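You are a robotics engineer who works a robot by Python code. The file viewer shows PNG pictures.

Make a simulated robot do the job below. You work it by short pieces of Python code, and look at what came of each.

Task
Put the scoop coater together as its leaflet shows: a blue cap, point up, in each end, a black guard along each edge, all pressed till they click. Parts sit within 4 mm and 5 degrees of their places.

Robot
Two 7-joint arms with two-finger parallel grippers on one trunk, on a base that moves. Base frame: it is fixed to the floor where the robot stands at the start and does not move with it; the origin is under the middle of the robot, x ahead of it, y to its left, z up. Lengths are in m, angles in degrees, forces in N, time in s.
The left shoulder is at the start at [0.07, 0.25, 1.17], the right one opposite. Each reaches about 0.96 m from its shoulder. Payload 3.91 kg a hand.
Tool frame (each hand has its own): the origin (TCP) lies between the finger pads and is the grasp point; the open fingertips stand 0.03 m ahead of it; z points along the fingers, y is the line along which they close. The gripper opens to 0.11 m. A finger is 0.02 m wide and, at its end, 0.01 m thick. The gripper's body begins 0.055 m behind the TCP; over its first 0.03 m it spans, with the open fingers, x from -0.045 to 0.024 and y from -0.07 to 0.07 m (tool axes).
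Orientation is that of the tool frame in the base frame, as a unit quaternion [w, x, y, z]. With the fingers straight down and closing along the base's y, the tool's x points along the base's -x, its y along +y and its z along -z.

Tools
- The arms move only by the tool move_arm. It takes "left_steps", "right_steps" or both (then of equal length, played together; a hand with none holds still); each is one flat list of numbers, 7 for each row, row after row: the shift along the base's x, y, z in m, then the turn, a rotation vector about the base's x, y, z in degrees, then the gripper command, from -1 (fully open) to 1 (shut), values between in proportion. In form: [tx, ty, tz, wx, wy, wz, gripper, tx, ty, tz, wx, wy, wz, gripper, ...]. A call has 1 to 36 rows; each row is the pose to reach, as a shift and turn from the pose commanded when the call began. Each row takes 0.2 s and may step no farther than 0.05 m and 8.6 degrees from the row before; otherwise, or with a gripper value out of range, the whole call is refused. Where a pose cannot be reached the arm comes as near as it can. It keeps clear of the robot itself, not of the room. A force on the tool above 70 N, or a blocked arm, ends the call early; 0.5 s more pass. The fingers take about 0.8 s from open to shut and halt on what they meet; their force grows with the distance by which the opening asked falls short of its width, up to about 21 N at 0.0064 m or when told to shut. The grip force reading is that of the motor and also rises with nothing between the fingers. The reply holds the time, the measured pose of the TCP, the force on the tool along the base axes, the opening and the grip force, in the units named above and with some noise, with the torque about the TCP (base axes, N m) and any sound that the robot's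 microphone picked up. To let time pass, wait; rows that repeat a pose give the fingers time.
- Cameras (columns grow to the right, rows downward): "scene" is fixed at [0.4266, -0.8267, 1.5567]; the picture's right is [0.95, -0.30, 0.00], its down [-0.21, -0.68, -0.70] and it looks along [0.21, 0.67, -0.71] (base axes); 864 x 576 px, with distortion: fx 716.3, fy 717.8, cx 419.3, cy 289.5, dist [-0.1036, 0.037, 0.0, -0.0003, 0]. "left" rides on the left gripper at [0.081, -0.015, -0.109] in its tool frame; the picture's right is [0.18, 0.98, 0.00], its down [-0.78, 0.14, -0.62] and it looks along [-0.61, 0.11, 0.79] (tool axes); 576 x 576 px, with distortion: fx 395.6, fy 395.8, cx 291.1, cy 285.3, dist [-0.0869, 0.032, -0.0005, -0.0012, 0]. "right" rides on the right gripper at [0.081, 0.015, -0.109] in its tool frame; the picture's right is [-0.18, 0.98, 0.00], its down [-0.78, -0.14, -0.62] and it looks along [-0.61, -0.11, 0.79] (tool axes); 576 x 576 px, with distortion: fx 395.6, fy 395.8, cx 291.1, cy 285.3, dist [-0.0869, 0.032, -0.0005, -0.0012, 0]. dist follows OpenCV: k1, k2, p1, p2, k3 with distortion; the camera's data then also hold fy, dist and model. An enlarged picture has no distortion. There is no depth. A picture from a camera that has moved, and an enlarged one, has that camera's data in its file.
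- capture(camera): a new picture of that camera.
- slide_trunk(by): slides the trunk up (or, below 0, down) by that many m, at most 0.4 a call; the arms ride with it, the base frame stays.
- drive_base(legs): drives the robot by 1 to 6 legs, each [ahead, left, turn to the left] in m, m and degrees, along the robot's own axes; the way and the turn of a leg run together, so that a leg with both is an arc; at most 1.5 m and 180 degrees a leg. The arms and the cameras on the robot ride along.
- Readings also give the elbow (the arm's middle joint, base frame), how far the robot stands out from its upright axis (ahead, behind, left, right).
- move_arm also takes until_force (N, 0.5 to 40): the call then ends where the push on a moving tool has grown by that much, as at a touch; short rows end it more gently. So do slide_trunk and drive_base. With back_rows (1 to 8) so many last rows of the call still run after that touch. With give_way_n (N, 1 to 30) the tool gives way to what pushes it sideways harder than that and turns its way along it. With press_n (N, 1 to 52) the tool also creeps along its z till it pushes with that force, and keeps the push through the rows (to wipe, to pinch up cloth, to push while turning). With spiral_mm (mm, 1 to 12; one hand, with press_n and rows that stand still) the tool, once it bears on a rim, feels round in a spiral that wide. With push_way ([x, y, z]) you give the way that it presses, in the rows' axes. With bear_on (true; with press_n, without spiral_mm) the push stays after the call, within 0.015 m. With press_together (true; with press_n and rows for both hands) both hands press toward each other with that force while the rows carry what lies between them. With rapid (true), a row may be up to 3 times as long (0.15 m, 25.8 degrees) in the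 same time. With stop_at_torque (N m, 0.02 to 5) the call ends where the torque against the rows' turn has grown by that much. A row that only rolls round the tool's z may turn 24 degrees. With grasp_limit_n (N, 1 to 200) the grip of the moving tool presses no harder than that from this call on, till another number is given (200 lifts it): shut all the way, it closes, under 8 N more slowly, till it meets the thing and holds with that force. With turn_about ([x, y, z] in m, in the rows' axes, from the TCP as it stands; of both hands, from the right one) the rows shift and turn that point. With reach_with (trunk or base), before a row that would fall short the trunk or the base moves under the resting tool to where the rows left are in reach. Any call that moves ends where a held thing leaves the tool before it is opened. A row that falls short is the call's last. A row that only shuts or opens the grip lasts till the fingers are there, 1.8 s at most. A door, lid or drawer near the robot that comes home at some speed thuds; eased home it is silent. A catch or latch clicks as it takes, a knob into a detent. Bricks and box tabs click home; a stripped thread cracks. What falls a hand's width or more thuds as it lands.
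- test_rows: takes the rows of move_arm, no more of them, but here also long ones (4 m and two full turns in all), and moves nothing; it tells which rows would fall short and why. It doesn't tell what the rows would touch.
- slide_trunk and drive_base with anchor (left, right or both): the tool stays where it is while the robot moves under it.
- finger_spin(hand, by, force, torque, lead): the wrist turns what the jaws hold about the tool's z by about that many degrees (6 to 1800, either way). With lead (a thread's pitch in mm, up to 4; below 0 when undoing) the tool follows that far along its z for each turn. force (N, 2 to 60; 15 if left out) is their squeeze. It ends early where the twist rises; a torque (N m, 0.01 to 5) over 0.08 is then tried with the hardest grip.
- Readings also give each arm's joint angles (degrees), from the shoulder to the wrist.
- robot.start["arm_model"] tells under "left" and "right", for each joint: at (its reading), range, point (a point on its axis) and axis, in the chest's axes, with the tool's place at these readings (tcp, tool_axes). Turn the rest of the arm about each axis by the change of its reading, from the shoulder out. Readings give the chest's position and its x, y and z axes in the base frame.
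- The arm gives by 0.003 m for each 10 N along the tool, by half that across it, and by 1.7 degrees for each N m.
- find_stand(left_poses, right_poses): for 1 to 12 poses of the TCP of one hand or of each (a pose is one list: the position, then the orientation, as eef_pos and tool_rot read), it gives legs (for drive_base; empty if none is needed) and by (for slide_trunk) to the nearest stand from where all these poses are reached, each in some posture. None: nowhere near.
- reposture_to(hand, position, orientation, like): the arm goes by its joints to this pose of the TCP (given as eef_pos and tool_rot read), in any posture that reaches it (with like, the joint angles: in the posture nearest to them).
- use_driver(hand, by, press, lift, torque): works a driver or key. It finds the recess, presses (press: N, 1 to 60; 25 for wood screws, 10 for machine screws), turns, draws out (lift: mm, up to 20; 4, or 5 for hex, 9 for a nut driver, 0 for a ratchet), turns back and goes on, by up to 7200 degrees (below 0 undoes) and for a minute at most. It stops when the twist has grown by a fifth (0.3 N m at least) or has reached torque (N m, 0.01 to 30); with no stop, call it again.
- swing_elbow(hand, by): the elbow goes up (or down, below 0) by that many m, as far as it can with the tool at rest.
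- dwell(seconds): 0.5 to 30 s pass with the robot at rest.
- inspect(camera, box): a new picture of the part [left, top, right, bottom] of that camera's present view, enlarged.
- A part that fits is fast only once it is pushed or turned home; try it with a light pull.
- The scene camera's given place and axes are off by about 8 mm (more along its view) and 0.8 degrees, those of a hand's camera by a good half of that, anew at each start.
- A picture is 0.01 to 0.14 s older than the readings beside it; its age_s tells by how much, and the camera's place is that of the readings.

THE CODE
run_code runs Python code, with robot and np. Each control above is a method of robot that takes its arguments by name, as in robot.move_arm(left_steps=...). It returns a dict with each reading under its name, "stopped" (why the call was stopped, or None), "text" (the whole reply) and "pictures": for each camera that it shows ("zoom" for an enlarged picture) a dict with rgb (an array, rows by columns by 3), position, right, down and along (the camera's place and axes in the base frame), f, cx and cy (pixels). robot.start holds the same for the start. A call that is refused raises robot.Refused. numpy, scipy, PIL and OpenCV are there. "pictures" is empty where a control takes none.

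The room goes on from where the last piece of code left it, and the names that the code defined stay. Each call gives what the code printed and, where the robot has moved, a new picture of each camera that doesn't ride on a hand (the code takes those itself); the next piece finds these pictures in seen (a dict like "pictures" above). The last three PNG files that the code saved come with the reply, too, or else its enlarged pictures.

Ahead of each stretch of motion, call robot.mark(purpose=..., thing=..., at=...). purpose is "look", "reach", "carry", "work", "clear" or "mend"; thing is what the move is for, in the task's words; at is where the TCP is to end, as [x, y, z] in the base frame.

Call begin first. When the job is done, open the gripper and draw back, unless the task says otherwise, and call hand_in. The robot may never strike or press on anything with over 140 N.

Request:
begin()

```text
The code runs in /workdir/runs/start0.
time: 0.0
left_eef_pos: [0.5001, -0.0459, 1.0647]
left_tool_rot: [-0.001, 0.0, 1.0, 0.001]
left_wrist_force: [0.3, 0.1, -0.4]
left_wrist_torque: [0.01, -0.03, 0.03]
left_finger_gap: 0.1102
left_finger_force: 0.1
left_joint angles: [78.6, 8.4, -64.3, 100.5, 82.3, -115.3, 87.7]
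left_elbow: [0.4651, 0.2908, 1.1005]
right_eef_pos: [0.3546, -0.401, 1.1211]
right_tool_rot: [-0.001, -0.001, 1.0, 0.001]
right_wrist_force: [-0.7, 0.3, 0.1]
right_wrist_torque: [-0.04, -0.02, 0.01]
right_finger_gap: 0.11
right_finger_force: 0.1
right_joint angles: [11.9, 105.8, 7.2, 132.2, -65.6, 93.4, -137.7]
right_elbow: [0.0664, -0.6343, 1.2836]
trunk travel left (down, up): [-0.605, 0.335]
robot x, y, heading: [-0.0006, 0.0026, 0.1]
stands out: [0.546, 0.29, 0.358, 0.72]
chest position: [0.0043, -0.0024, 1.1701]
chest axes: [[1.0, 0.0, -0.0031], [0.0, 1.0, 0.0017], [0.0031, -0.0017, 1.0]]
at 0 s; pictures: scene
```

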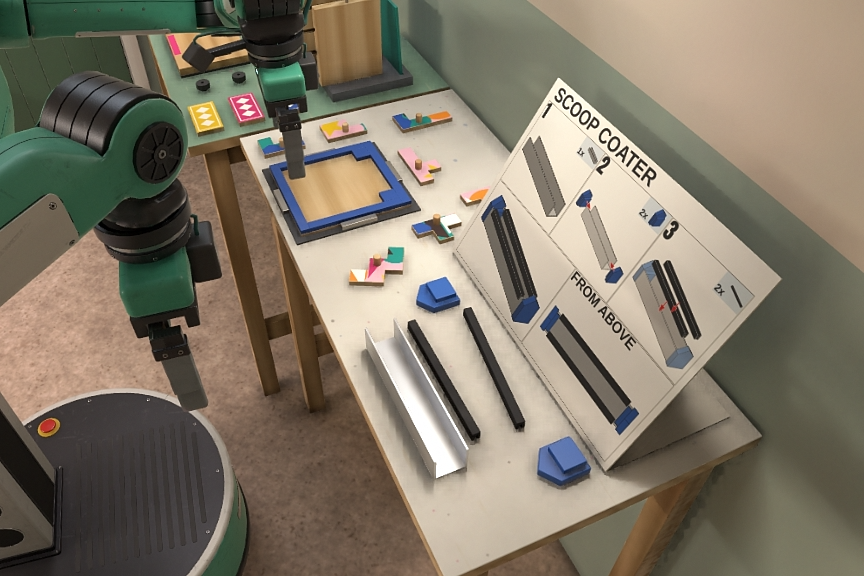

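```python
from PIL import Image
print(robot.start.keys())
for k,v in robot.start.items():
    if k not in('pictures','text'): print(k,v)
p=robot.start['pictures']['scene']
print({k:v for k,v in p.items() if k!='rgb'})
def insp(cam,box,name):
    r=robot.inspect(camera=cam,box=box)
    z=r['pictures']['zoom']
    Image.fromarray(z['rgb']).save(name+'.png')
    return z
z1=insp('scene',[450,70,700,300],'z1')
z2=insp('scene',[580,190,790,400],'z2')
z3=insp('scene',[450,180,700,460],'z3')
print({k:v for k,v in z1.items() if k!='rgb'}, z1['rgb'].shape)
```

```text
dict_keys(['stopped', 'text', 'time', 'left_eef_pos', 'left_tool_rot', 'left_wrist_force', 'left_wrist_torque', 'left_finger_gap', 'left_finger_force', 'left_joint angles', 'left_elbow', 'right_eef_pos', 'right_tool_rot', 'right_wrist_force', 'right_wrist_torque', 'right_finger_gap', 'right_finger_force', 'right_joint angles', 'right_elbow', 'trunk travel left (down, up)', 'robot x, y, heading', 'stands out', 'chest position', 'chest axes', 'pictures', 'arm_model'])
stopped None
time 0.0
left_eef_pos [0.5001, -0.0459, 1.0647]
left_tool_rot [-0.001, 0.0, 1.0, 0.001]
left_wrist_force [0.3, 0.1, -0.4]
left_wrist_torque [0.01, -0.03, 0.03]
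left_finger_gap 0.1102
left_finger_force 0.1
left_joint angles [78.6, 8.4, -64.3, 100.5, 82.3, -115.3, 87.7]
left_elbow [0.4651, 0.2908, 1.1005]
right_eef_pos [0.3546, -0.401, 1.1211]
right_tool_rot [-0.001, -0.001, 1.0, 0.001]
right_wrist_force [-0.7, 0.3, 0.1]
right_wrist_torque [-0.04, -0.02, 0.01]
right_finger_gap 0.11
right_finger_force 0.1
right_joint angles [11.9, 105.8, 7.2, 132.2, -65.6, 93.4, -137.7]
right_elbow [0.0664, -0.6343, 1.2836]
trunk travel left (down, up) [-0.605, 0.335]
robot x, y, heading [-0.0006, 0.0026, 0.1]
stands out [0.546, 0.29, 0.358, 0.72]
chest position [0.0043, -0.0024, 1.1701]
chest axes [[1.0, 0.0, -0.0031], [0.0, 1.0, 0.0017], [0.0031, -0.0017, 1.0]]
arm_model {'left': {'at': [78.65, 8.45, -64.32, 100.45, 82.3, -115.27, 87.69], 'range': [[-66.0, 170.0], [-23.0, 147.0], [-147.0, 147.0], [2.0, 144.0], [-164.0, 164.0], [-115.0, 115.0], [-172.0, 172.0]], 'point': [[0.0664, 0.1764, 0.0002], [0.0664, 0.252, 0.0001], [0.1829, 0.2696, -0.0229], [0.4589, 0.2928, -0.0687], [0.4828, 0.1856, -0.0202], [0.4914, -0.0415, 0.0878], [0.4917, -0.0416, 0.0328]], 'axis': [[0.0, -1.0, 0.0017], [0.1938, 0.0017, 0.981], [-0.9704, -0.1466, 0.192], [-0.1122, -0.4302, -0.8957], [-0.0343, 0.9026, -0.4292], [-0.9992, -0.0403, -0.005], [-0.0051, 0.0024, 1.0]], 'slides': [False, False, False, False, False, False, False], 'tcp': [0.4924, -0.0419, -0.1022], 'tool_axes': [[-1.0, 0.0, -0.0051], [0.0, 1.0, -0.0024], [0.0051, -0.0024, -1.0]]}, 'right': {'at': [11.92, 105.77, 7.22, 132.25, -65.56, 93.39, -137.74], 'range': [[-66.0, 170.0], [-23.0, 147.0], [-147.0, 147.0], [2.0, 144.0], [-164.0, 164.0], [-115.0, 115.0], [-172.0, 172.0]], 'point': [[0.0664, -0.1724, 0.0008], [0.0664, -0.248, 0.001], [0.0596, -0.3634, 0.033], [0.0625, -0.632, 0.1144], [0.1617, -0.5662, 0.1301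], [0.3473, -0.397, 0.1456], [0.3476, -0.3971, 0.0906]], 'axis': [[0.0, -1.0, 0.0017], [-0.9778, -0.0004, -0.2095], [-0.0569, -0.9619, 0.2674], [-0.3229, 0.2711, 0.9068], [0.7376, 0.6724, 0.0616], [-0.6735, 0.7392, -0.0045], [0.0049, -0.0017, -1.0]], 'slides': [False, False, False, False, False, False, False], 'tcp': [0.3483, -0.3974, -0.0444], 'tool_axes': [[-1.0, -0.0013, -0.0049], [-0.0013, 1.0, -0.0017], [0.0049, -0.0017, -1.0]]}}
{'position': array([ 0.4266, -0.8267,  1.5567]), 'right': array([ 0.9546, -0.298 ,  0.    ]), 'down': array([-0.2124, -0.6802, -0.7016]), 'along': array([ 0.2091,  0.6698, -0.7125]), 'f': 716.3, 'cx': 419.3, 'cy': 289.5, 'fy': 717.8, 'dist': array([-0.1036,  0.037 ,  0.    , -0.0003,  0.    ]), 'model': 'radial', 'age_s': 0.037}
{'position': array([ 0.4266, -0.8267,  1.5567]), 'right': array([ 0.9546, -0.298 ,  0.    ]), 'down': array([-0.2124, -0.6802, -0.7016]), 'along': array([ 0.2091,  0.6698, -0.7125]), 'f': 1754.2, 'cx': 41.8, 'cy': 549.9, 'age_s': 0.037} (576, 864, 3)
at 0 s; pictures: z1.png, z2.png, z3.png
```

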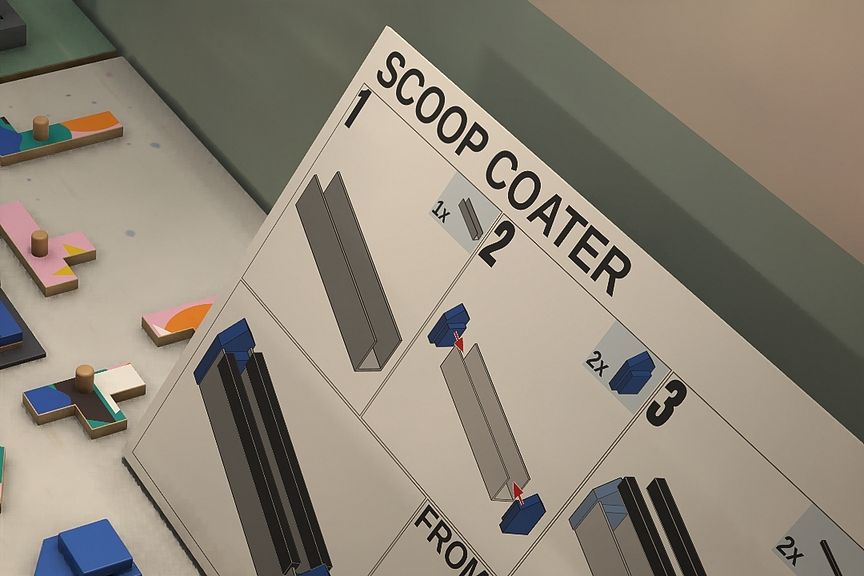

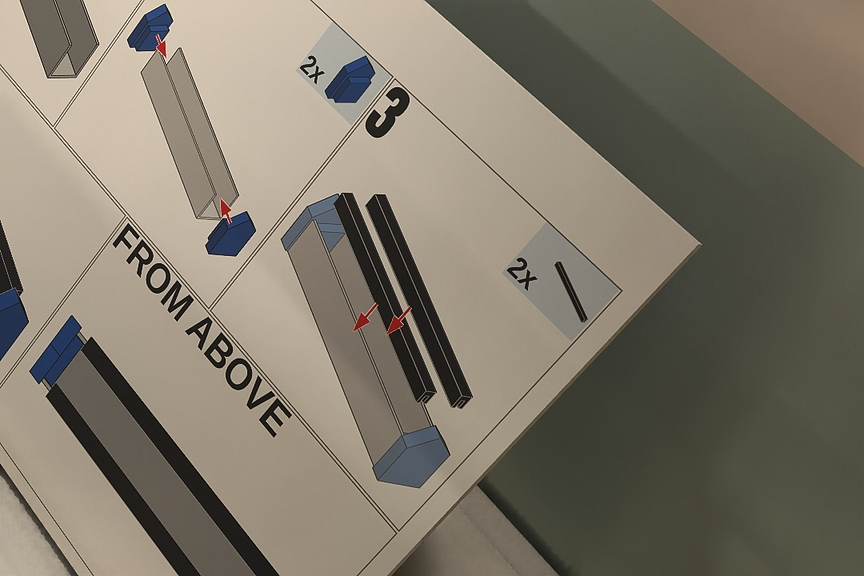

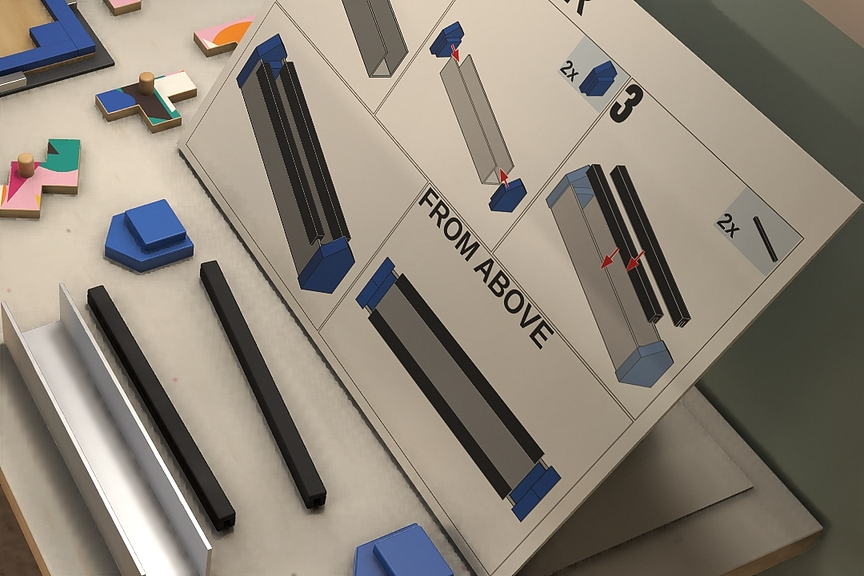

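```python
zA=insp('scene',[380,260,500,340],'zA')
zB=insp('scene',[500,420,620,500],'zB')
zC=insp('scene',[405,410,525,490],'zC')
```

```text
at 0 s; pictures: zA.png, zB.png, zC.png
```

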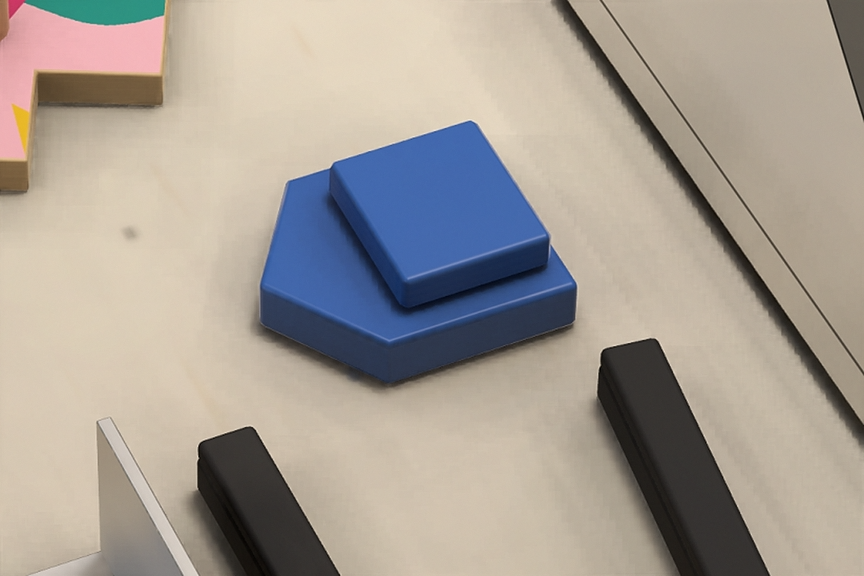

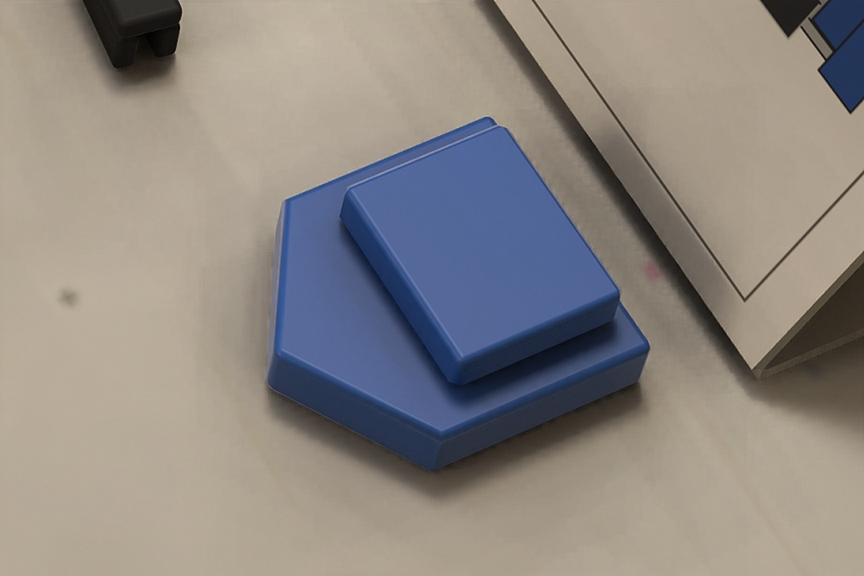

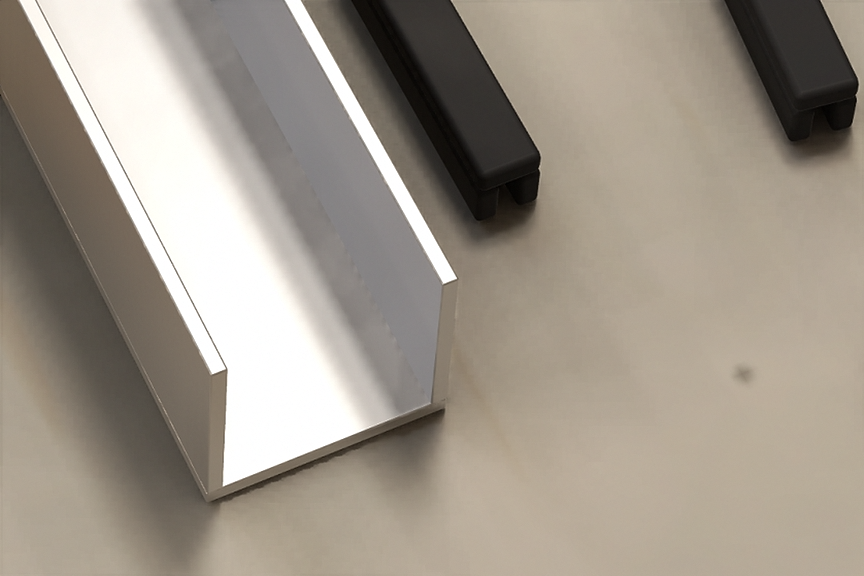

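```python
def cap(cam,name):
    r=robot.capture(camera=cam)
    z=r['pictures'][cam]
    Image.fromarray(z['rgb']).save(name+'.png')
    return z
L0=cap('left','L0');R0=cap('right','R0')
zD=insp('scene',[345,295,465,375],'zD')
for z in (L0,R0): print({k:v for k,v in z.items() if k!='rgb'})
```

```text
{'position': array([ 0.419 , -0.0594,  1.1727]), 'right': array([-0.1795,  0.9838,  0.0023]), 'down': array([0.7762, 0.1402, 0.6147]), 'along': array([ 0.6043,  0.112 , -0.7888]), 'f': 395.6, 'cx': 291.1, 'cy': 285.3, 'fy': 395.8, 'dist': array([-0.0869,  0.032 , -0.0005, -0.0012,  0.    ]), 'model': 'radial', 'age_s': 0.028}
{'position': array([ 0.2759, -0.387 ,  1.2317]), 'right': array([0.178, 0.984, 0.001]), 'down': array([ 0.7759, -0.141 ,  0.6149]), 'along': array([ 0.6052, -0.1086, -0.7886]), 'f': 395.6, 'cx': 291.1, 'cy': 285.3, 'fy': 395.8, 'dist': array([-0.0869,  0.032 , -0.0005, -0.0012,  0.    ]), 'model': 'radial', 'age_s': 0.026}
at 0 s; pictures: L0.png, R0.png, zD.png
```

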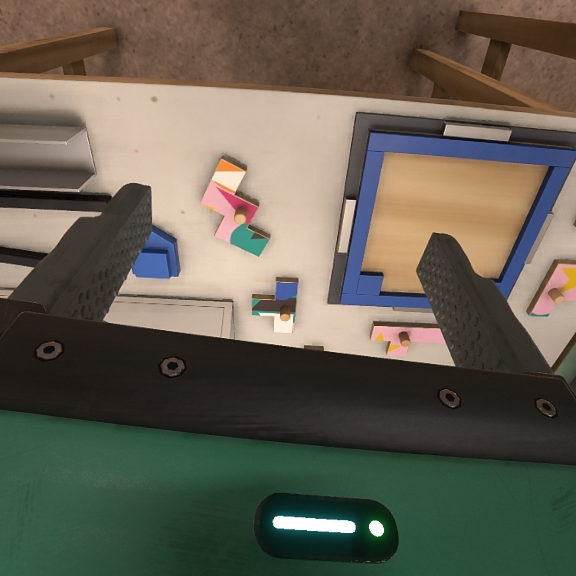

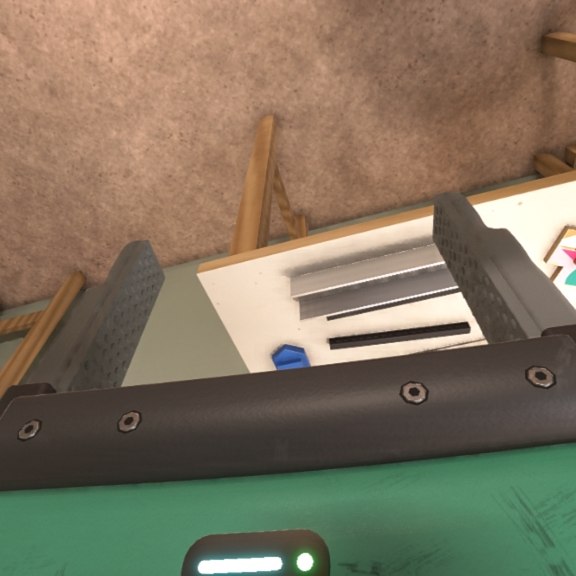

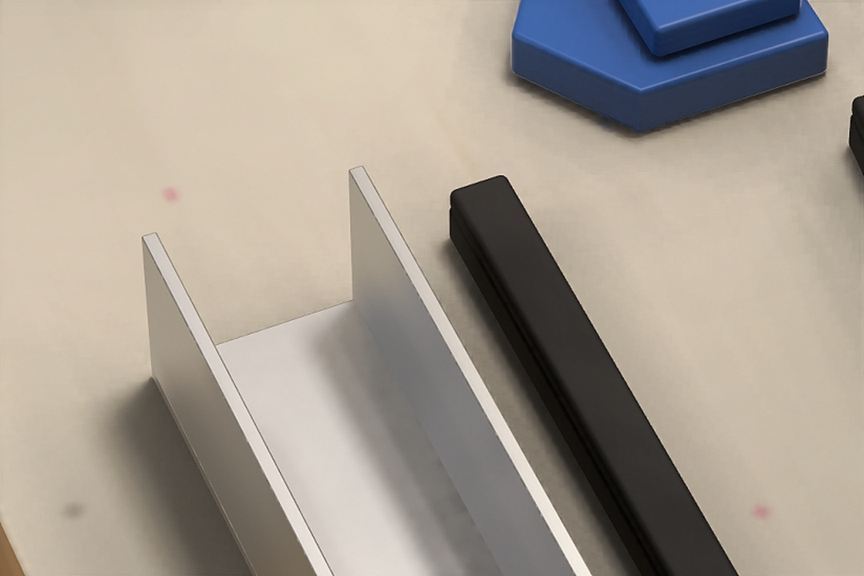

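```python
zL1=insp('left',[0,100,200,300],'zL1')
zR1=insp('right',[250,250,380,380],'zR1')
zR2=insp('right',[370,220,500,350],'zR2')
print(zL1['rgb'].shape)
```

```text
(576, 576, 3)
at 0 s; pictures: zL1.png, zR1.png, zR2.png
```

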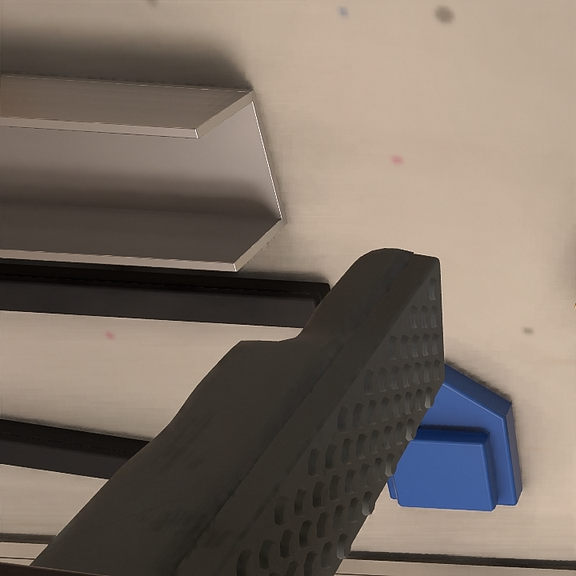

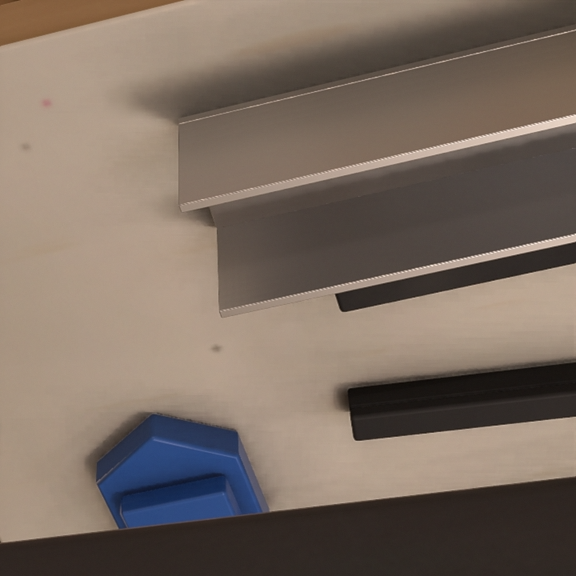

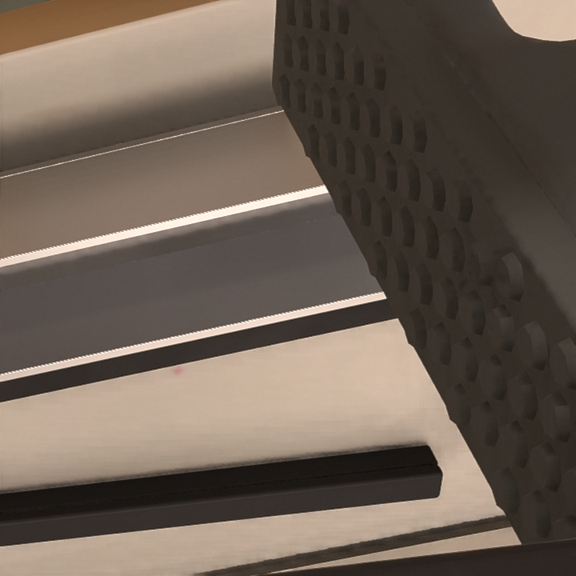

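```python
import cv2
from scipy.spatial.transform import Rotation as Rot
from scipy.optimize import least_squares
np.set_printoptions(precision=4,suppress=True,linewidth=150)
def camR(z): 
    M=np.array([z['right'],z['down'],z['along']]).T
    u,s,vt=np.linalg.svd(M); return u@vt
def nrm(z,uv):
    if 'dist' in z and z['dist'] is not None:
        K=np.array([[z['f'],0,z['cx']],[0,z.get('fy',z['f']),z['cy']],[0,0,1]])
        q=cv2.undistortPoints(np.array([[uv]],float),K,np.array(z['dist']))[0,0]
    else: q=np.array([(uv[0]-z['cx'])/z['f'],(uv[1]-z['cy'])/z['f']])
    return np.array([q[0],q[1],1.])
def ray(z,uv):
    d=camR(z)@nrm(z,uv); return np.array(z['position']),d/np.linalg.norm(d)
def tri(obs):
    A=np.zeros((3,3));b=np.zeros(3);rs=[]
    for z,uv in obs:
        o,d=ray(z,uv);P=np.eye(3)-np.outer(d,d);A+=P;b+=P@o;rs.append((o,P))
    X=np.linalg.solve(A,b);return X,[round(1000*np.linalg.norm(P@(X-o)),1) for o,P in rs]
def onz(z,uv,h):
    o,d=ray(z,uv);return o+d*(h-o[2])/d[2]
pts={
'Pnb':[(zD,(152,376)),(zL1,(252,91))],
'Pnto':[(zD,(142,236)),(zL1,(196,128))],
'Pnti':[(zD,(156,233)),(zL1,(198,137))],
'Pfti':[(zD,(349,170)),(zL1,(234,263))],
'Pfto':[(zD,(363,166)),(zL1,(236,271))],
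'Pfbi':[(zD,(353,299)),(zL1,(280,218))],
's1':[(zD,(170,194)),(zL1,(397,160))],
's2':[(zD,(73,510)),(zL1,(444,14))],
's3':[(zD,(761,512)),(zL1,(109,335)),(zR2,(178,371))],
's4':[(zA,(129,233)),(zL1,(528,330))],
'Mnb':[(zC,(208,501)),(zR1,(179,119))],
'Mnto':[(zC,(210,375)),(zR1,(180,205))],
'Mnti':[(zC,(226,370)),(zR1,(182,211))],
'Mfti':[(zC,(442,284)),(zR1,(219,311))],
'Mfto':[(zC,(457,279)),(zR1,(221,317))],
's5':[(zC,(743,374)),(zR1,(216,348))],
}
for k,o in pts.items(): print(k,*tri(o))
```

```text
Pnb [ 0.5444 -0.2179  0.8228] [np.float64(2.4), np.float64(2.4)]
Pnto [ 0.5442 -0.2176  0.8614] [np.float64(1.9), np.float64(1.9)]
Pnti [ 0.5468 -0.2175  0.8613] [np.float64(1.9), np.float64(1.9)]
Pfti [ 0.5845 -0.2131  0.8617] [np.float64(2.3), np.float64(2.3)]
Pfto [ 0.5872 -0.2129  0.8617] [np.float64(2.2), np.float64(2.2)]
Pfbi [ 0.5844 -0.2132  0.8258] [np.float64(2.3), np.float64(2.3)]
s1 [ 0.5588 -0.1745  0.8225] [np.float64(2.3), np.float64(2.3)]
s2 [ 0.5329 -0.1804  0.7419] [np.float64(2.1), np.float64(2.1)]
s3 [ 0.6437 -0.2842  0.8251] [np.float64(4.9), np.float64(3.8), np.float64(6.0)]
s4 [ 0.6133 -0.1317  0.8227] [np.float64(2.4), np.float64(2.4)]
Mnb [ 0.5648 -0.4403  0.8366] [np.float64(1.1), np.float64(1.1)]
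Mnto [ 0.5647 -0.4402  0.8747] [np.float64(1.4), np.float64(1.4)]
Mnti [ 0.5672 -0.44    0.8743] [np.float64(1.3), np.float64(1.3)]
Mfti [ 0.6037 -0.4362  0.8755] [np.float64(1.4), np.float64(1.4)]
Mfto [ 0.6062 -0.436   0.8754] [np.float64(1.3), np.float64(1.3)]
s5 [ 0.654  -0.4449  0.8379] [np.float64(1.3), np.float64(1.3)]
at 0 s; pictures: none, as the robot has not moved
```

```python
zF1=insp('scene',[230,100,370,193],'zF1')
zF2=insp('scene',[100,310,265,420],'zF2')
zF3=insp('scene',[470,185,560,335],'zF3')
```

```text
at 0 s; pictures: zF1.png, zF2.png, zF3.png
```

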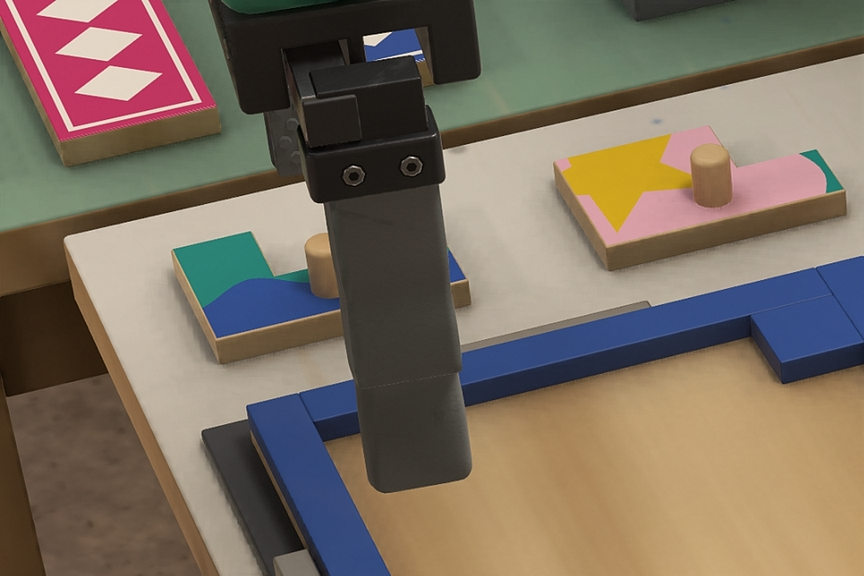

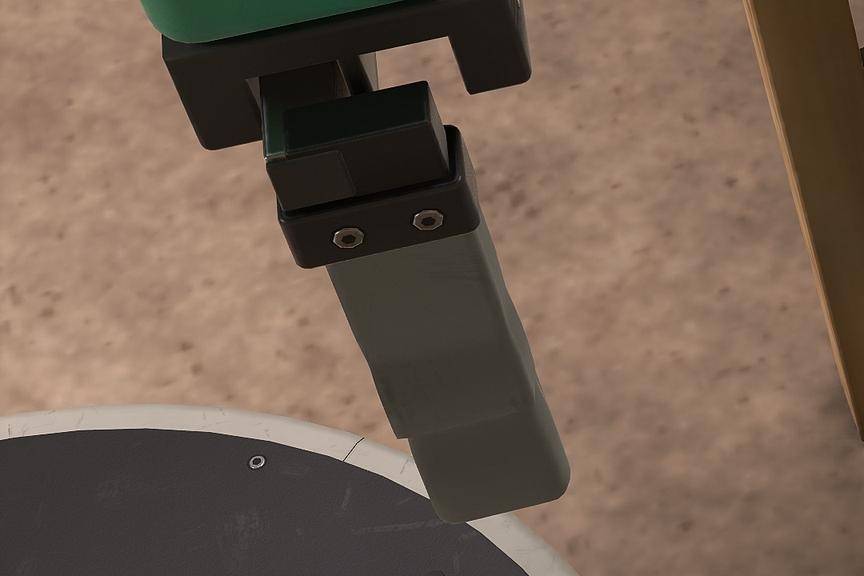

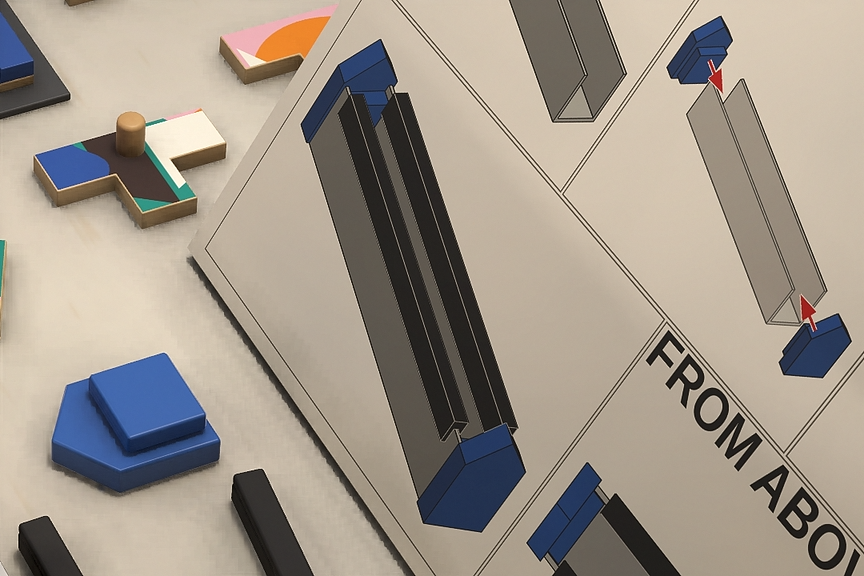

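```python
zLt1=insp('left',[80,160,200,280],'zLt1')
zLt2=insp('left',[390,210,510,330],'zLt2')
zRt1=insp('right',[80,220,200,340],'zRt1')
zRt2=insp('right',[410,170,530,290],'zRt2')
Image.fromarray(np.hstack([zLt1['rgb'],zLt2['rgb']])).save('tl.png')
Image.fromarray(np.hstack([zRt1['rgb'],zRt2['rgb']])).save('tr.png')
zL2=insp('left',[100,200,200,300],'zL2')
```

```text
at 0 s; pictures: tl.png, tr.png, zL2.png
```

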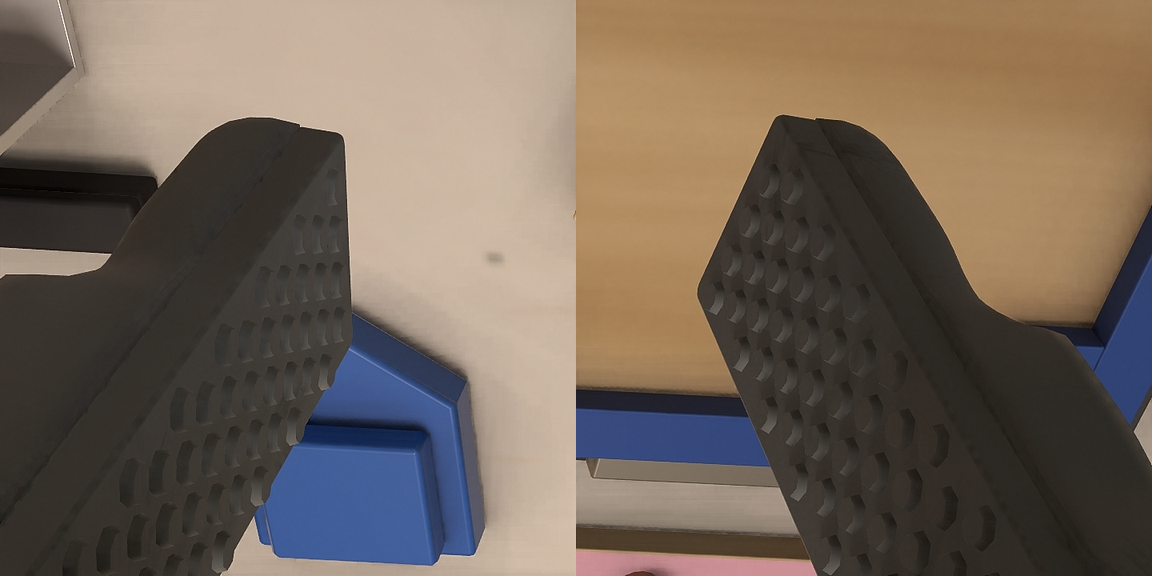

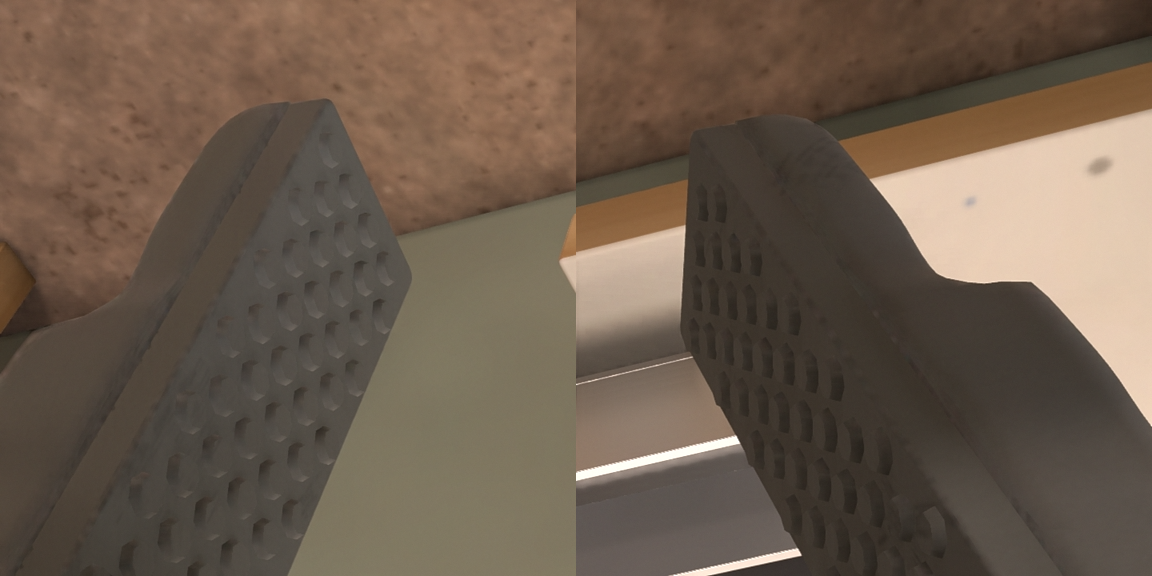

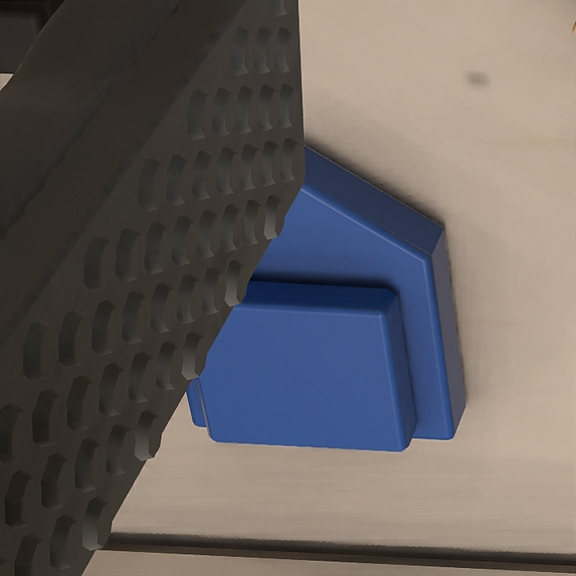

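```python
def Q(q): return Rot.from_quat([q[1],q[2],q[3],q[0]])
st=robot.start
TP={h:(np.array(st[h+'_eef_pos']),Q(st[h+'_tool_rot']).as_matrix()) for h in('left','right')}
for z in (z1,z2,z3,zA,zB,zC,zD,zF1,zF2,zF3,p): z['cam']='scene'
for z in (zL1,zL2,zLt1,zLt2,L0): z['cam']='left'
for z in (zR1,zR2,zRt1,zRt2,R0): z['cam']='right'
def Rz(a): return Rot.from_euler('z',a).as_matrix()
P0=dict(h=.825,tx=.575,ty=-.33,ta=.1,TL=.24,TW=.043,TH=.04,tw=.0028,tf=.003,
 ax=.7,ay=-.17,aa=np.pi,bx=.71,by=-.5,ba=np.pi,W=.05,Hs=.04,Hp=.058,T=.012,Wp=.037,u0=.003,u1=.033,D=.01,
 g1x=.62,g1y=-.33,g1a=.1,g2x=.68,g2y=-.33,g2a=0,GL=.21,GW=.012,GH=.014,fx=.01,fz=.03)
for c in('scene','left','right'):
    for i in range(6): P0[f'{c}{i}']=0.
spots={'s1':(.5588,-.1745),'s3':(.64,-.28),'s4':(.61,-.13),'s5':(.654,-.445),'s2':(.51,-.16),'s6':(.51,-.19)}
for k,v in spots.items(): P0[k+'x'],P0[k+'y']=v
def trough(P,sx,sy,top,inner=False):
    x=sx*(P['TW']/2-(P['tw'] if inner else 0)); z=P['TH'] if top else (P['tf'] if inner else 0)
    return np.array([P['tx'],P['ty'],P['h']])+Rz(P['ta'])@np.array([x,sy*P['TL']/2,z])
def caplocal(P,n,s,lv):
    # u toward point, v lateral, w toward plug
    u,v={'pt':(P['Hp'],0),'sh':(P['Hs'],P['W']/2),'ba':(0,P['W']/2),'pu':(P['u1'],P['Wp']/2),'pb':(P['u0'],P['Wp']/2)}[n]
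    return np.array([u,s*v,[0,P['T'],P['T']+P['D']][lv]])
def capp(P,c,n,s,lv): return np.array([P[c+'x'],P[c+'y'],P['h']])+Rz(P[c+'a'])@caplocal(P,n,s,lv)
def guard(P,g,sx,sy,top): return np.array([P[g+'x'],P[g+'y'],P['h']])+Rz(P[g+'a'])@np.array([sx*P['GW']/2,sy*P['GL']/2,P['GH']*top])
def spot(P,k): return np.array([P[k+'x'],P[k+'y'],P['h']])
def tip(P,h,sx,y): return TP[h][0]+TP[h][1]@np.array([sx*P['fx'],y,P['fz']])
O=[]
def ob(z,uv,f,*a,s=1.5): O.append((z,np.array(uv,float),f,a,s))
for k,a in dict(Pnb=(-1,1,0),Pnto=(-1,1,1),Pnti=(-1,1,1,1),Pfti=(1,1,1,1),Pfto=(1,1,1),Pfbi=(1,1,0,1),Mnb=(-1,-1,0),Mnto=(-1,-1,1),Mnti=(-1,-1,1,1),Mfti=(1,-1,1,1),Mfto=(1,-1,1)).items():
    for z,uv in pts[k]: ob(z,uv,trough,*a)
ob(zC,(445,407),trough,1,-1,0);ob(zC,(431,403),trough,1,-1,0,1);ob(zC,(223,486),trough,-1,-1,0,1)
for k in('s1','s3','s4','s5'):
    for z,uv in pts[k]: ob(z,uv,spot,k)
ob(zB,(68,297),spot,'s5');ob(zL2,(477,78),spot,'s4')
ob(zL1,(444,14),spot,'s2');ob(zRt2,(523,166),spot,'s2');ob(zL1,(343,12),spot,'s6');ob(zRt2,(393,202),spot,'s6')
# near (low y) is v=+1 as yaw=pi
for uv,a in [((261,286),('pt',1,1)),((390,342),('sh',1,1)),((577,283),('ba',1,1)),((288,181),('sh',-1,1)),((262,323),('pt',1,0)),((390,384),('sh',1,0)),((576,322),('ba',1,0)),((330,164),('pu',-1,2)),((474,119),('pb',-1,2)),((551,235),('pb',1,2)),((407,281),('pu',1,2)),((407,310),('pu',1,1)),((549,265),('pb',1,1))]: ob(zA,uv,capp,'a',*a,s=2.5)
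for uv,a in [((428,259),('sh',-1,1)),((444,226),('sh',-1,0)),((453,440),('ba',-1,1)),((466,403),('ba',-1,0)),((383,317),('pu',-1,2)),((405,452),('pb',-1,2)),((211,442),('pb',1,2)),((193,426),('ba',1,1))]: ob(zL2,uv,capp,'a',*a,s=2.5)
for uv,a in [((277,351),('pt',1,1)),((443,435),('sh',1,1)),((650,347),('ba',1,1)),((285,200),('sh',-1,1)),((491,115),('ba',-1,1)),((268,388),('pt',1,0)),((436,472),('sh',1,0)),((642,382),('ba',1,0)),((346,187),('pu',-1,2)),((505,124),('pb',-1,2)),((622,293),('pb',1,2)),((459,358),('pu',1,2)),((456,387),('pu',1,1)),((616,321),('pb',1,1))]: ob(zB,uv,capp,'b',*a,s=2.5)
for uv,a in [((151,413),('pt',1,0)),((152,436),('pt',1,1)),((237,430),('sh',-1,0)),((239,454),('sh',-1,1)),((97,462),('sh',1,0)),((97,484),('sh',1,1)),((226,491),('pu',-1,2)),((120,514),('pu',1,2))]: ob(zR1,uv,capp,'b',*a,s=2.5)
for z,uv,a in [(zD,(450,190),('g1',-1,1,1)),(zD,(507,174),('g1',1,1,1)),(zC,(478,181),('g1',-1,-1,1)),(zC,(542,157),('g1',1,-1,1)),(zC,(478,222),('g1',-1,-1,0)),(zC,(538,199),('g1',1,-1,0)),(zR1,(341,312),('g1',1,-1,1)),(zL1,(330,283),('g1',-1,1,0)),
 (zA,(601,349),('g2',-1,1,1)),(zA,(658,336),('g2',1,1,1)),(zC,(796,104),('g2',-1,-1,1)),(zC,(860,84),('g2',1,-1,1)),(zC,(790,143),('g2',-1,-1,0)),(zC,(852,126),('g2',1,-1,0)),(zR1,(354,441),('g2',1,-1,1)),(zR1,(347,388),('g2',-1,-1,0)),(zR2,(440,497),('g2',1,1,1)),(zR2,(443,471),('g2',-1,1,1)),(zR2,(429,444),('g2',-1,1,0))]: ob(z,uv,guard,*a,s=3)
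for z,uv,a in [(zLt1,(343,133),('left',1,-.055)),(zLt1,(353,335),('left',-1,-.055)),(zLt2,(203,113),('left',1,.055)),(zLt2,(120,293),('left',-1,.055)),(zRt1,(330,97),('right',1,-.055)),(zRt1,(413,277),('right',-1,-.055)),(zRt2,(116,130),('right',1,.055)),(zRt2,(104,333),('right',-1,.055))]: ob(z,uv,tip,*a,s=4)
ob(zF1,(421,486),tip,'left',0,-.064,s=6);ob(zF2,(503,512),tip,'right',0,-.064,s=8)
def campose(P,z):
    c=z['cam'];e=np.array([P[f'{c}{i}'] for i in range(6)]);R=camR(z)
    return np.array(z['position'])+R@e[:3],R@Rot.from_rotvec(e[3:]).as_matrix()
def proj(P,z,X):
    o,R=campose(P,z);q=R.T@(np.array(X)-o);x,y=q[:2]/q[2]
    if z.get('dist') is not None:
        k1,k2,p1,p2,k3=z['dist'];r2=x*x+y*y;f=1+k1*r2+k2*r2*r2
        x,y=x*f+2*p1*x*y+p2*(r2+2*x*x),y*f+p1*(r2+2*y*y)+2*p2*x*y
    return np.array([z['f']*x+z['cx'],z.get('fy',z['f'])*y+z['cy']])
PRI={'fx':(.01,.001),'fz':(.03,.001)}
for c,k in(('scene',1),('left',.55),('right',.55)):
    for i in range(6): PRI[f'{c}{i}']=(0,k*([.005,.005,.008][i] if i<3 else np.radians(.5)))
def fit(P0,O,free=None,pri=PRI):
    ks=list(P0) if free is None else free
    def res(x):
        P=dict(P0);P.update(zip(ks,x))
        r=[(proj(P,z,f(P,*a))-uv)/s for z,uv,f,a,s in O]
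        r.append([(P[k]-m)/s for k,(m,s) in pri.items() if k in ks]);return np.concatenate(r)
    sol=least_squares(res,[P0[k] for k in ks],x_scale='jac',loss='soft_l1')
    P=dict(P0);P.update(zip(ks,sol.x));sd=np.sqrt(np.diag(np.linalg.pinv(sol.jac.T@sol.jac)))
    return P,dict(zip(ks,sd)),sol
P,sd,sol=fit(P0,O)
for k in P: print(k,round(P[k],4),'+-',round(sd[k],4))
for z,uv,f,a,s in O:
    e=proj(P,z,f(P,*a))-uv
    if np.linalg.norm(e)>3: print(f.__name__,a,z['cam'],e)
```

```text
h 0.8196 +- 0.0019
tx 0.5822 +- 0.0012
ty -0.3271 +- 0.0008
ta 0.1087 +- 0.0025
TL 0.2193 +- 0.0008
TW 0.0435 +- 0.0003
TH 0.0394 +- 0.0004
tw 0.0027 +- 0.0001
tf 0.0031 +- 0.0003
ax 0.6937 +- 0.0017
ay -0.16 +- 0.0009
aa 3.2532 +- 0.0053
bx 0.7479 +- 0.0021
by -0.4619 +- 0.0012
ba 3.2583 +- 0.0052
W 0.0492 +- 0.0003
Hs 0.0406 +- 0.0004
Hp 0.0573 +- 0.0004
T 0.0113 +- 0.0003
Wp 0.0357 +- 0.0003
u0 0.0029 +- 0.0003
u1 0.034 +- 0.0004
D 0.0086 +- 0.0003
g1x 0.6287 +- 0.0014
g1y -0.302 +- 0.0009
g1a 0.1042 +- 0.0036
g2x 0.6984 +- 0.0017
g2y -0.3035 +- 0.0009
g2a -0.0188 +- 0.0035
GL 0.1997 +- 0.0008
GW 0.0118 +- 0.0003
GH 0.0127 +- 0.0005
fx 0.0096 +- 0.0002
fz 0.0298 +- 0.001
scene0 0.0026 +- 0.0025
scene1 -0.0019 +- 0.0025
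scene2 -0.0119 +- 0.0032
scene3 -0.0029 +- 0.0028
scene4 0.0054 +- 0.0028
scene5 0.0001 +- 0.0022
left0 -0.0017 +- 0.0007
left1 0.0027 +- 0.0009
left2 0.0036 +- 0.0009
left3 0.0066 +- 0.0038
left4 -0.0038 +- 0.004
left5 0.002 +- 0.0022
right0 -0.0004 +- 0.0005
right1 -0.0051 +- 0.0007
right2 0.0064 +- 0.0009
right3 0.0002 +- 0.0022
right4 0.0056 +- 0.0025
right5 -0.0009 +- 0.002
s1x 0.5635 +- 0.0012
s1y -0.1771 +- 0.0008
s3x 0.6474 +- 0.0015
s3y -0.2852 +- 0.0009
s4x 0.6188 +- 0.0014
s4y -0.1342 +- 0.0009
s5x 0.6655 +- 0.0017
s5y -0.4428 +- 0.0011
s2x 0.5157 +- 0.0011
s2y -0.1604 +- 0.0009
s6x 0.5204 +- 0.0011
s6y -0.1906 +- 0.0008
capp ('a', 'pu', -1, 2) left [ 0.3966 -3.3593]
capp ('b', 'sh', 1, 0) scene [-3.3713 -0.4266]
capp ('b', 'pu', 1, 2) scene [3.5686 3.2995]
tip ('left', -1, -0.055) left [0.0986 6.5003]
tip ('right', 1, 0.055) right [-1.7502 -3.0955]
tip ('left', 0, -0.064) scene [-3.5459 -5.4321]
tip ('right', 0, -0.064) scene [-10.3774  -3.5611]
at 0 s; pictures: none, as the robot has not moved
```

```python
zH1=insp('scene',[160,0,370,140],'zH1');zH1['cam']='scene'
zH2=insp('scene',[0,60,330,420],'zH2');zH2['cam']='scene'
def cray(z,uv,PP=None):
    o,R=campose(PP or P,z);d=R@nrm(z,uv);return o,d/np.linalg.norm(d)
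def onp(z,uv,ax,val):
    o,d=cray(z,uv);return o+d*(val-o[ax])/d[ax]
for n,uv in dict(leafL=(454,254),leafR=(604,471),edge1=(240,138),edge2=(443,574),corner=(762,436),pz1=(349,283),pz2=(384,281),pz3=(403,273)).items(): print(n,onp(p,uv,2,.82))
def draw(z,segs,name,PP=None,col=(0,255,0)):
    im=z['rgb'].copy()
    for a,b in segs:
        A=proj(PP or P,z,a);B=proj(PP or P,z,b)
        cv2.line(im,tuple(int(round(16*v)) for v in A),tuple(int(round(16*v)) for v in B),col,1,cv2.LINE_AA,4)
    Image.fromarray(im).save(name+'.png')
for z,h,n in((zH1,'left','zH1'),(zH2,'right','zH2')):
    T=lambda *v:TP[h][0]+TP[h][1]@np.array(v)
    s=[(T(x,0,-.25),T(x,0,0)) for x in(-.1,-.05,0,.05,.1)]+[(T(-.1,0,zz),T(.1,0,zz)) for zz in(0,-.05,-.1,-.15,-.2,-.25)]
    draw(z,s,n)
```

```text
leafL [ 0.7239 -0.0815  0.82  ]
leafR [ 0.7683 -0.4893  0.82  ]
edge1 [0.4505 0.3366 0.82  ]
edge2 [ 0.5468 -0.5484  0.82  ]
corner [ 0.9809 -0.5086  0.82  ]
pz1 [ 0.5554 -0.0946  0.82  ]
pz2 [ 0.6057 -0.106   0.82  ]
pz3 [ 0.6373 -0.0982  0.82  ]
at 0 s; pictures: zH1.png, zH2.png
```

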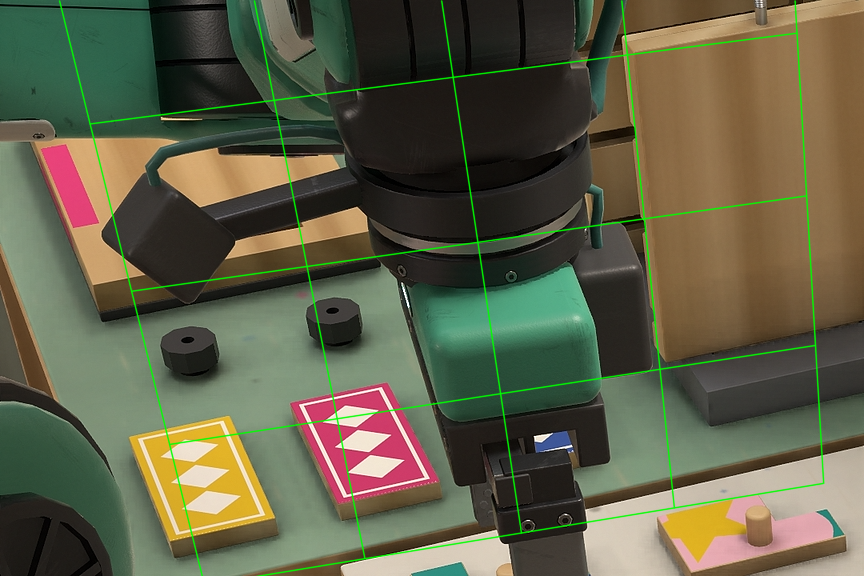

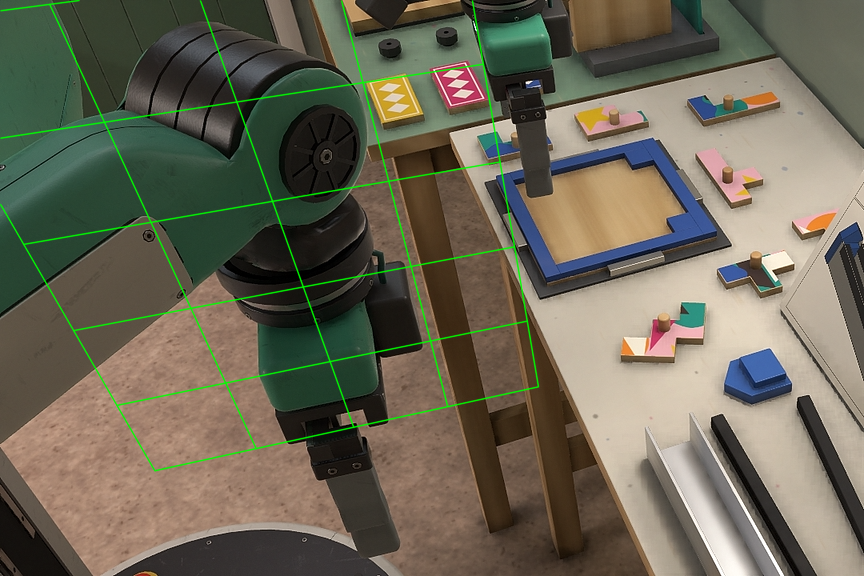

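```python
from scipy.spatial.transform import Slerp
H=0.82
def frame(x,z):
    z=np.array(z,float);z/=np.linalg.norm(z);x=np.array(x,float);x-=z*(x@z);x/=np.linalg.norm(x)
    return Rot.from_matrix(np.array([x,np.cross(z,x),z]).T)
Z=np.array([0,0,1.])
Yt=Rz(P['ta'])[:,1];Xt=Rz(P['ta'])[:,0]
pg=np.array([P['tx'],P['ty'],H+.034])-.02*Yt;Rg=frame(Yt,-Z)
def capdir(c): return -Rz(P[c+'a'])[:,0]
pA=np.array([P['ax'],P['ay'],H+.012+.13])-.034*capdir('a');RA=frame(-Z,capdir('a'))
pB=np.array([P['bx'],P['by'],H+.012+.09])-.034*capdir('b');RB=frame(Z,capdir('b'))
Rmid=frame(Yt,Xt)
cur={h:(np.array(st[h+'_eef_pos']),Q(st[h+'_tool_rot'])) for h in('left','right')}
def rel(h,poses):
    p0,R0_=cur[h];out=[]
    for pp,R,g in poses: out+=list(pp-p0)+list((R*R0_.inv()).as_rotvec(degrees=True))+[g]
    return [float(v) for v in out]
seq=[(pg+.07*Z,Rg,0),(pg,Rg,0),(pg+.08*Z,Rg,0),(pA+.04*Z,RA,0),(pA,RA,0),(pA+.04*Z,RA,0),((pA+pB)/2+.08*Z,Rmid,0),(pB+.04*Z,RB,0),(pB,RB,0),(pB+.06*Z,RB,0),(pg+.08*Z,Rg,0),(pg,Rg,0)]
print(pg,pA,pB)
print(robot.test_rows(right_steps=rel('right',seq))['text'])
# left as an observer
RL=Rot.from_euler('z',-62,degrees=True)*Rot.from_euler('y',-32,degrees=True)*frame([-1,0,0],-Z)
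camL=np.array([.53,.14,1.06]);pL=camL-RL.apply([.081,-.015,-.109]);print(pL)
print(robot.test_rows(left_steps=rel('left',[(pL,RL,-1)]))['text'])
def fakecam(h,pp,R):
    z0={'left':L0,'right':R0}[h];p0,M0=TP[h];M=R.as_matrix()@M0.T
    z=dict(z0);z['position']=pp+M@(z0['position']-p0)
    for k in('right','down','along'): z[k]=M@z0[k]
    return z
zf=fakecam('left',pL,RL)
for n,X in dict(A=capp(P,'a','pu',0,2),B=capp(P,'b','pu',0,2),T=trough(P,0,1,1),Tm=trough(P,0,-1,1),Atop=capp(P,'a','pu',0,2)+.1*Z).items(): print(n,proj(P,zf,X))
```

```text
[ 0.5844 -0.347   0.854 ] [ 0.6599 -0.1638  0.962 ] [ 0.7141 -0.4659  0.922 ]
right hand would fall short: row 4, 5, 6, 7, 8, 9, 10, 11, 12 (row 4: joint 1, 2, 5 at its end (1 is at the shoulder); short by 0.051 m and 31.0 degrees; another posture of the arm reaches the last pose; with reach_with the robot looks for a place from which the rows are in reach)
[0.6026 0.0354 1.0105]
every row is in reach
A [233.2206 180.7797]
B [173.3399 276.2073]
T [119.261  184.3235]
Tm [ 97.6158 258.6096]
Atop [216.0407 277.1798]
at 0 s; pictures: scene
```

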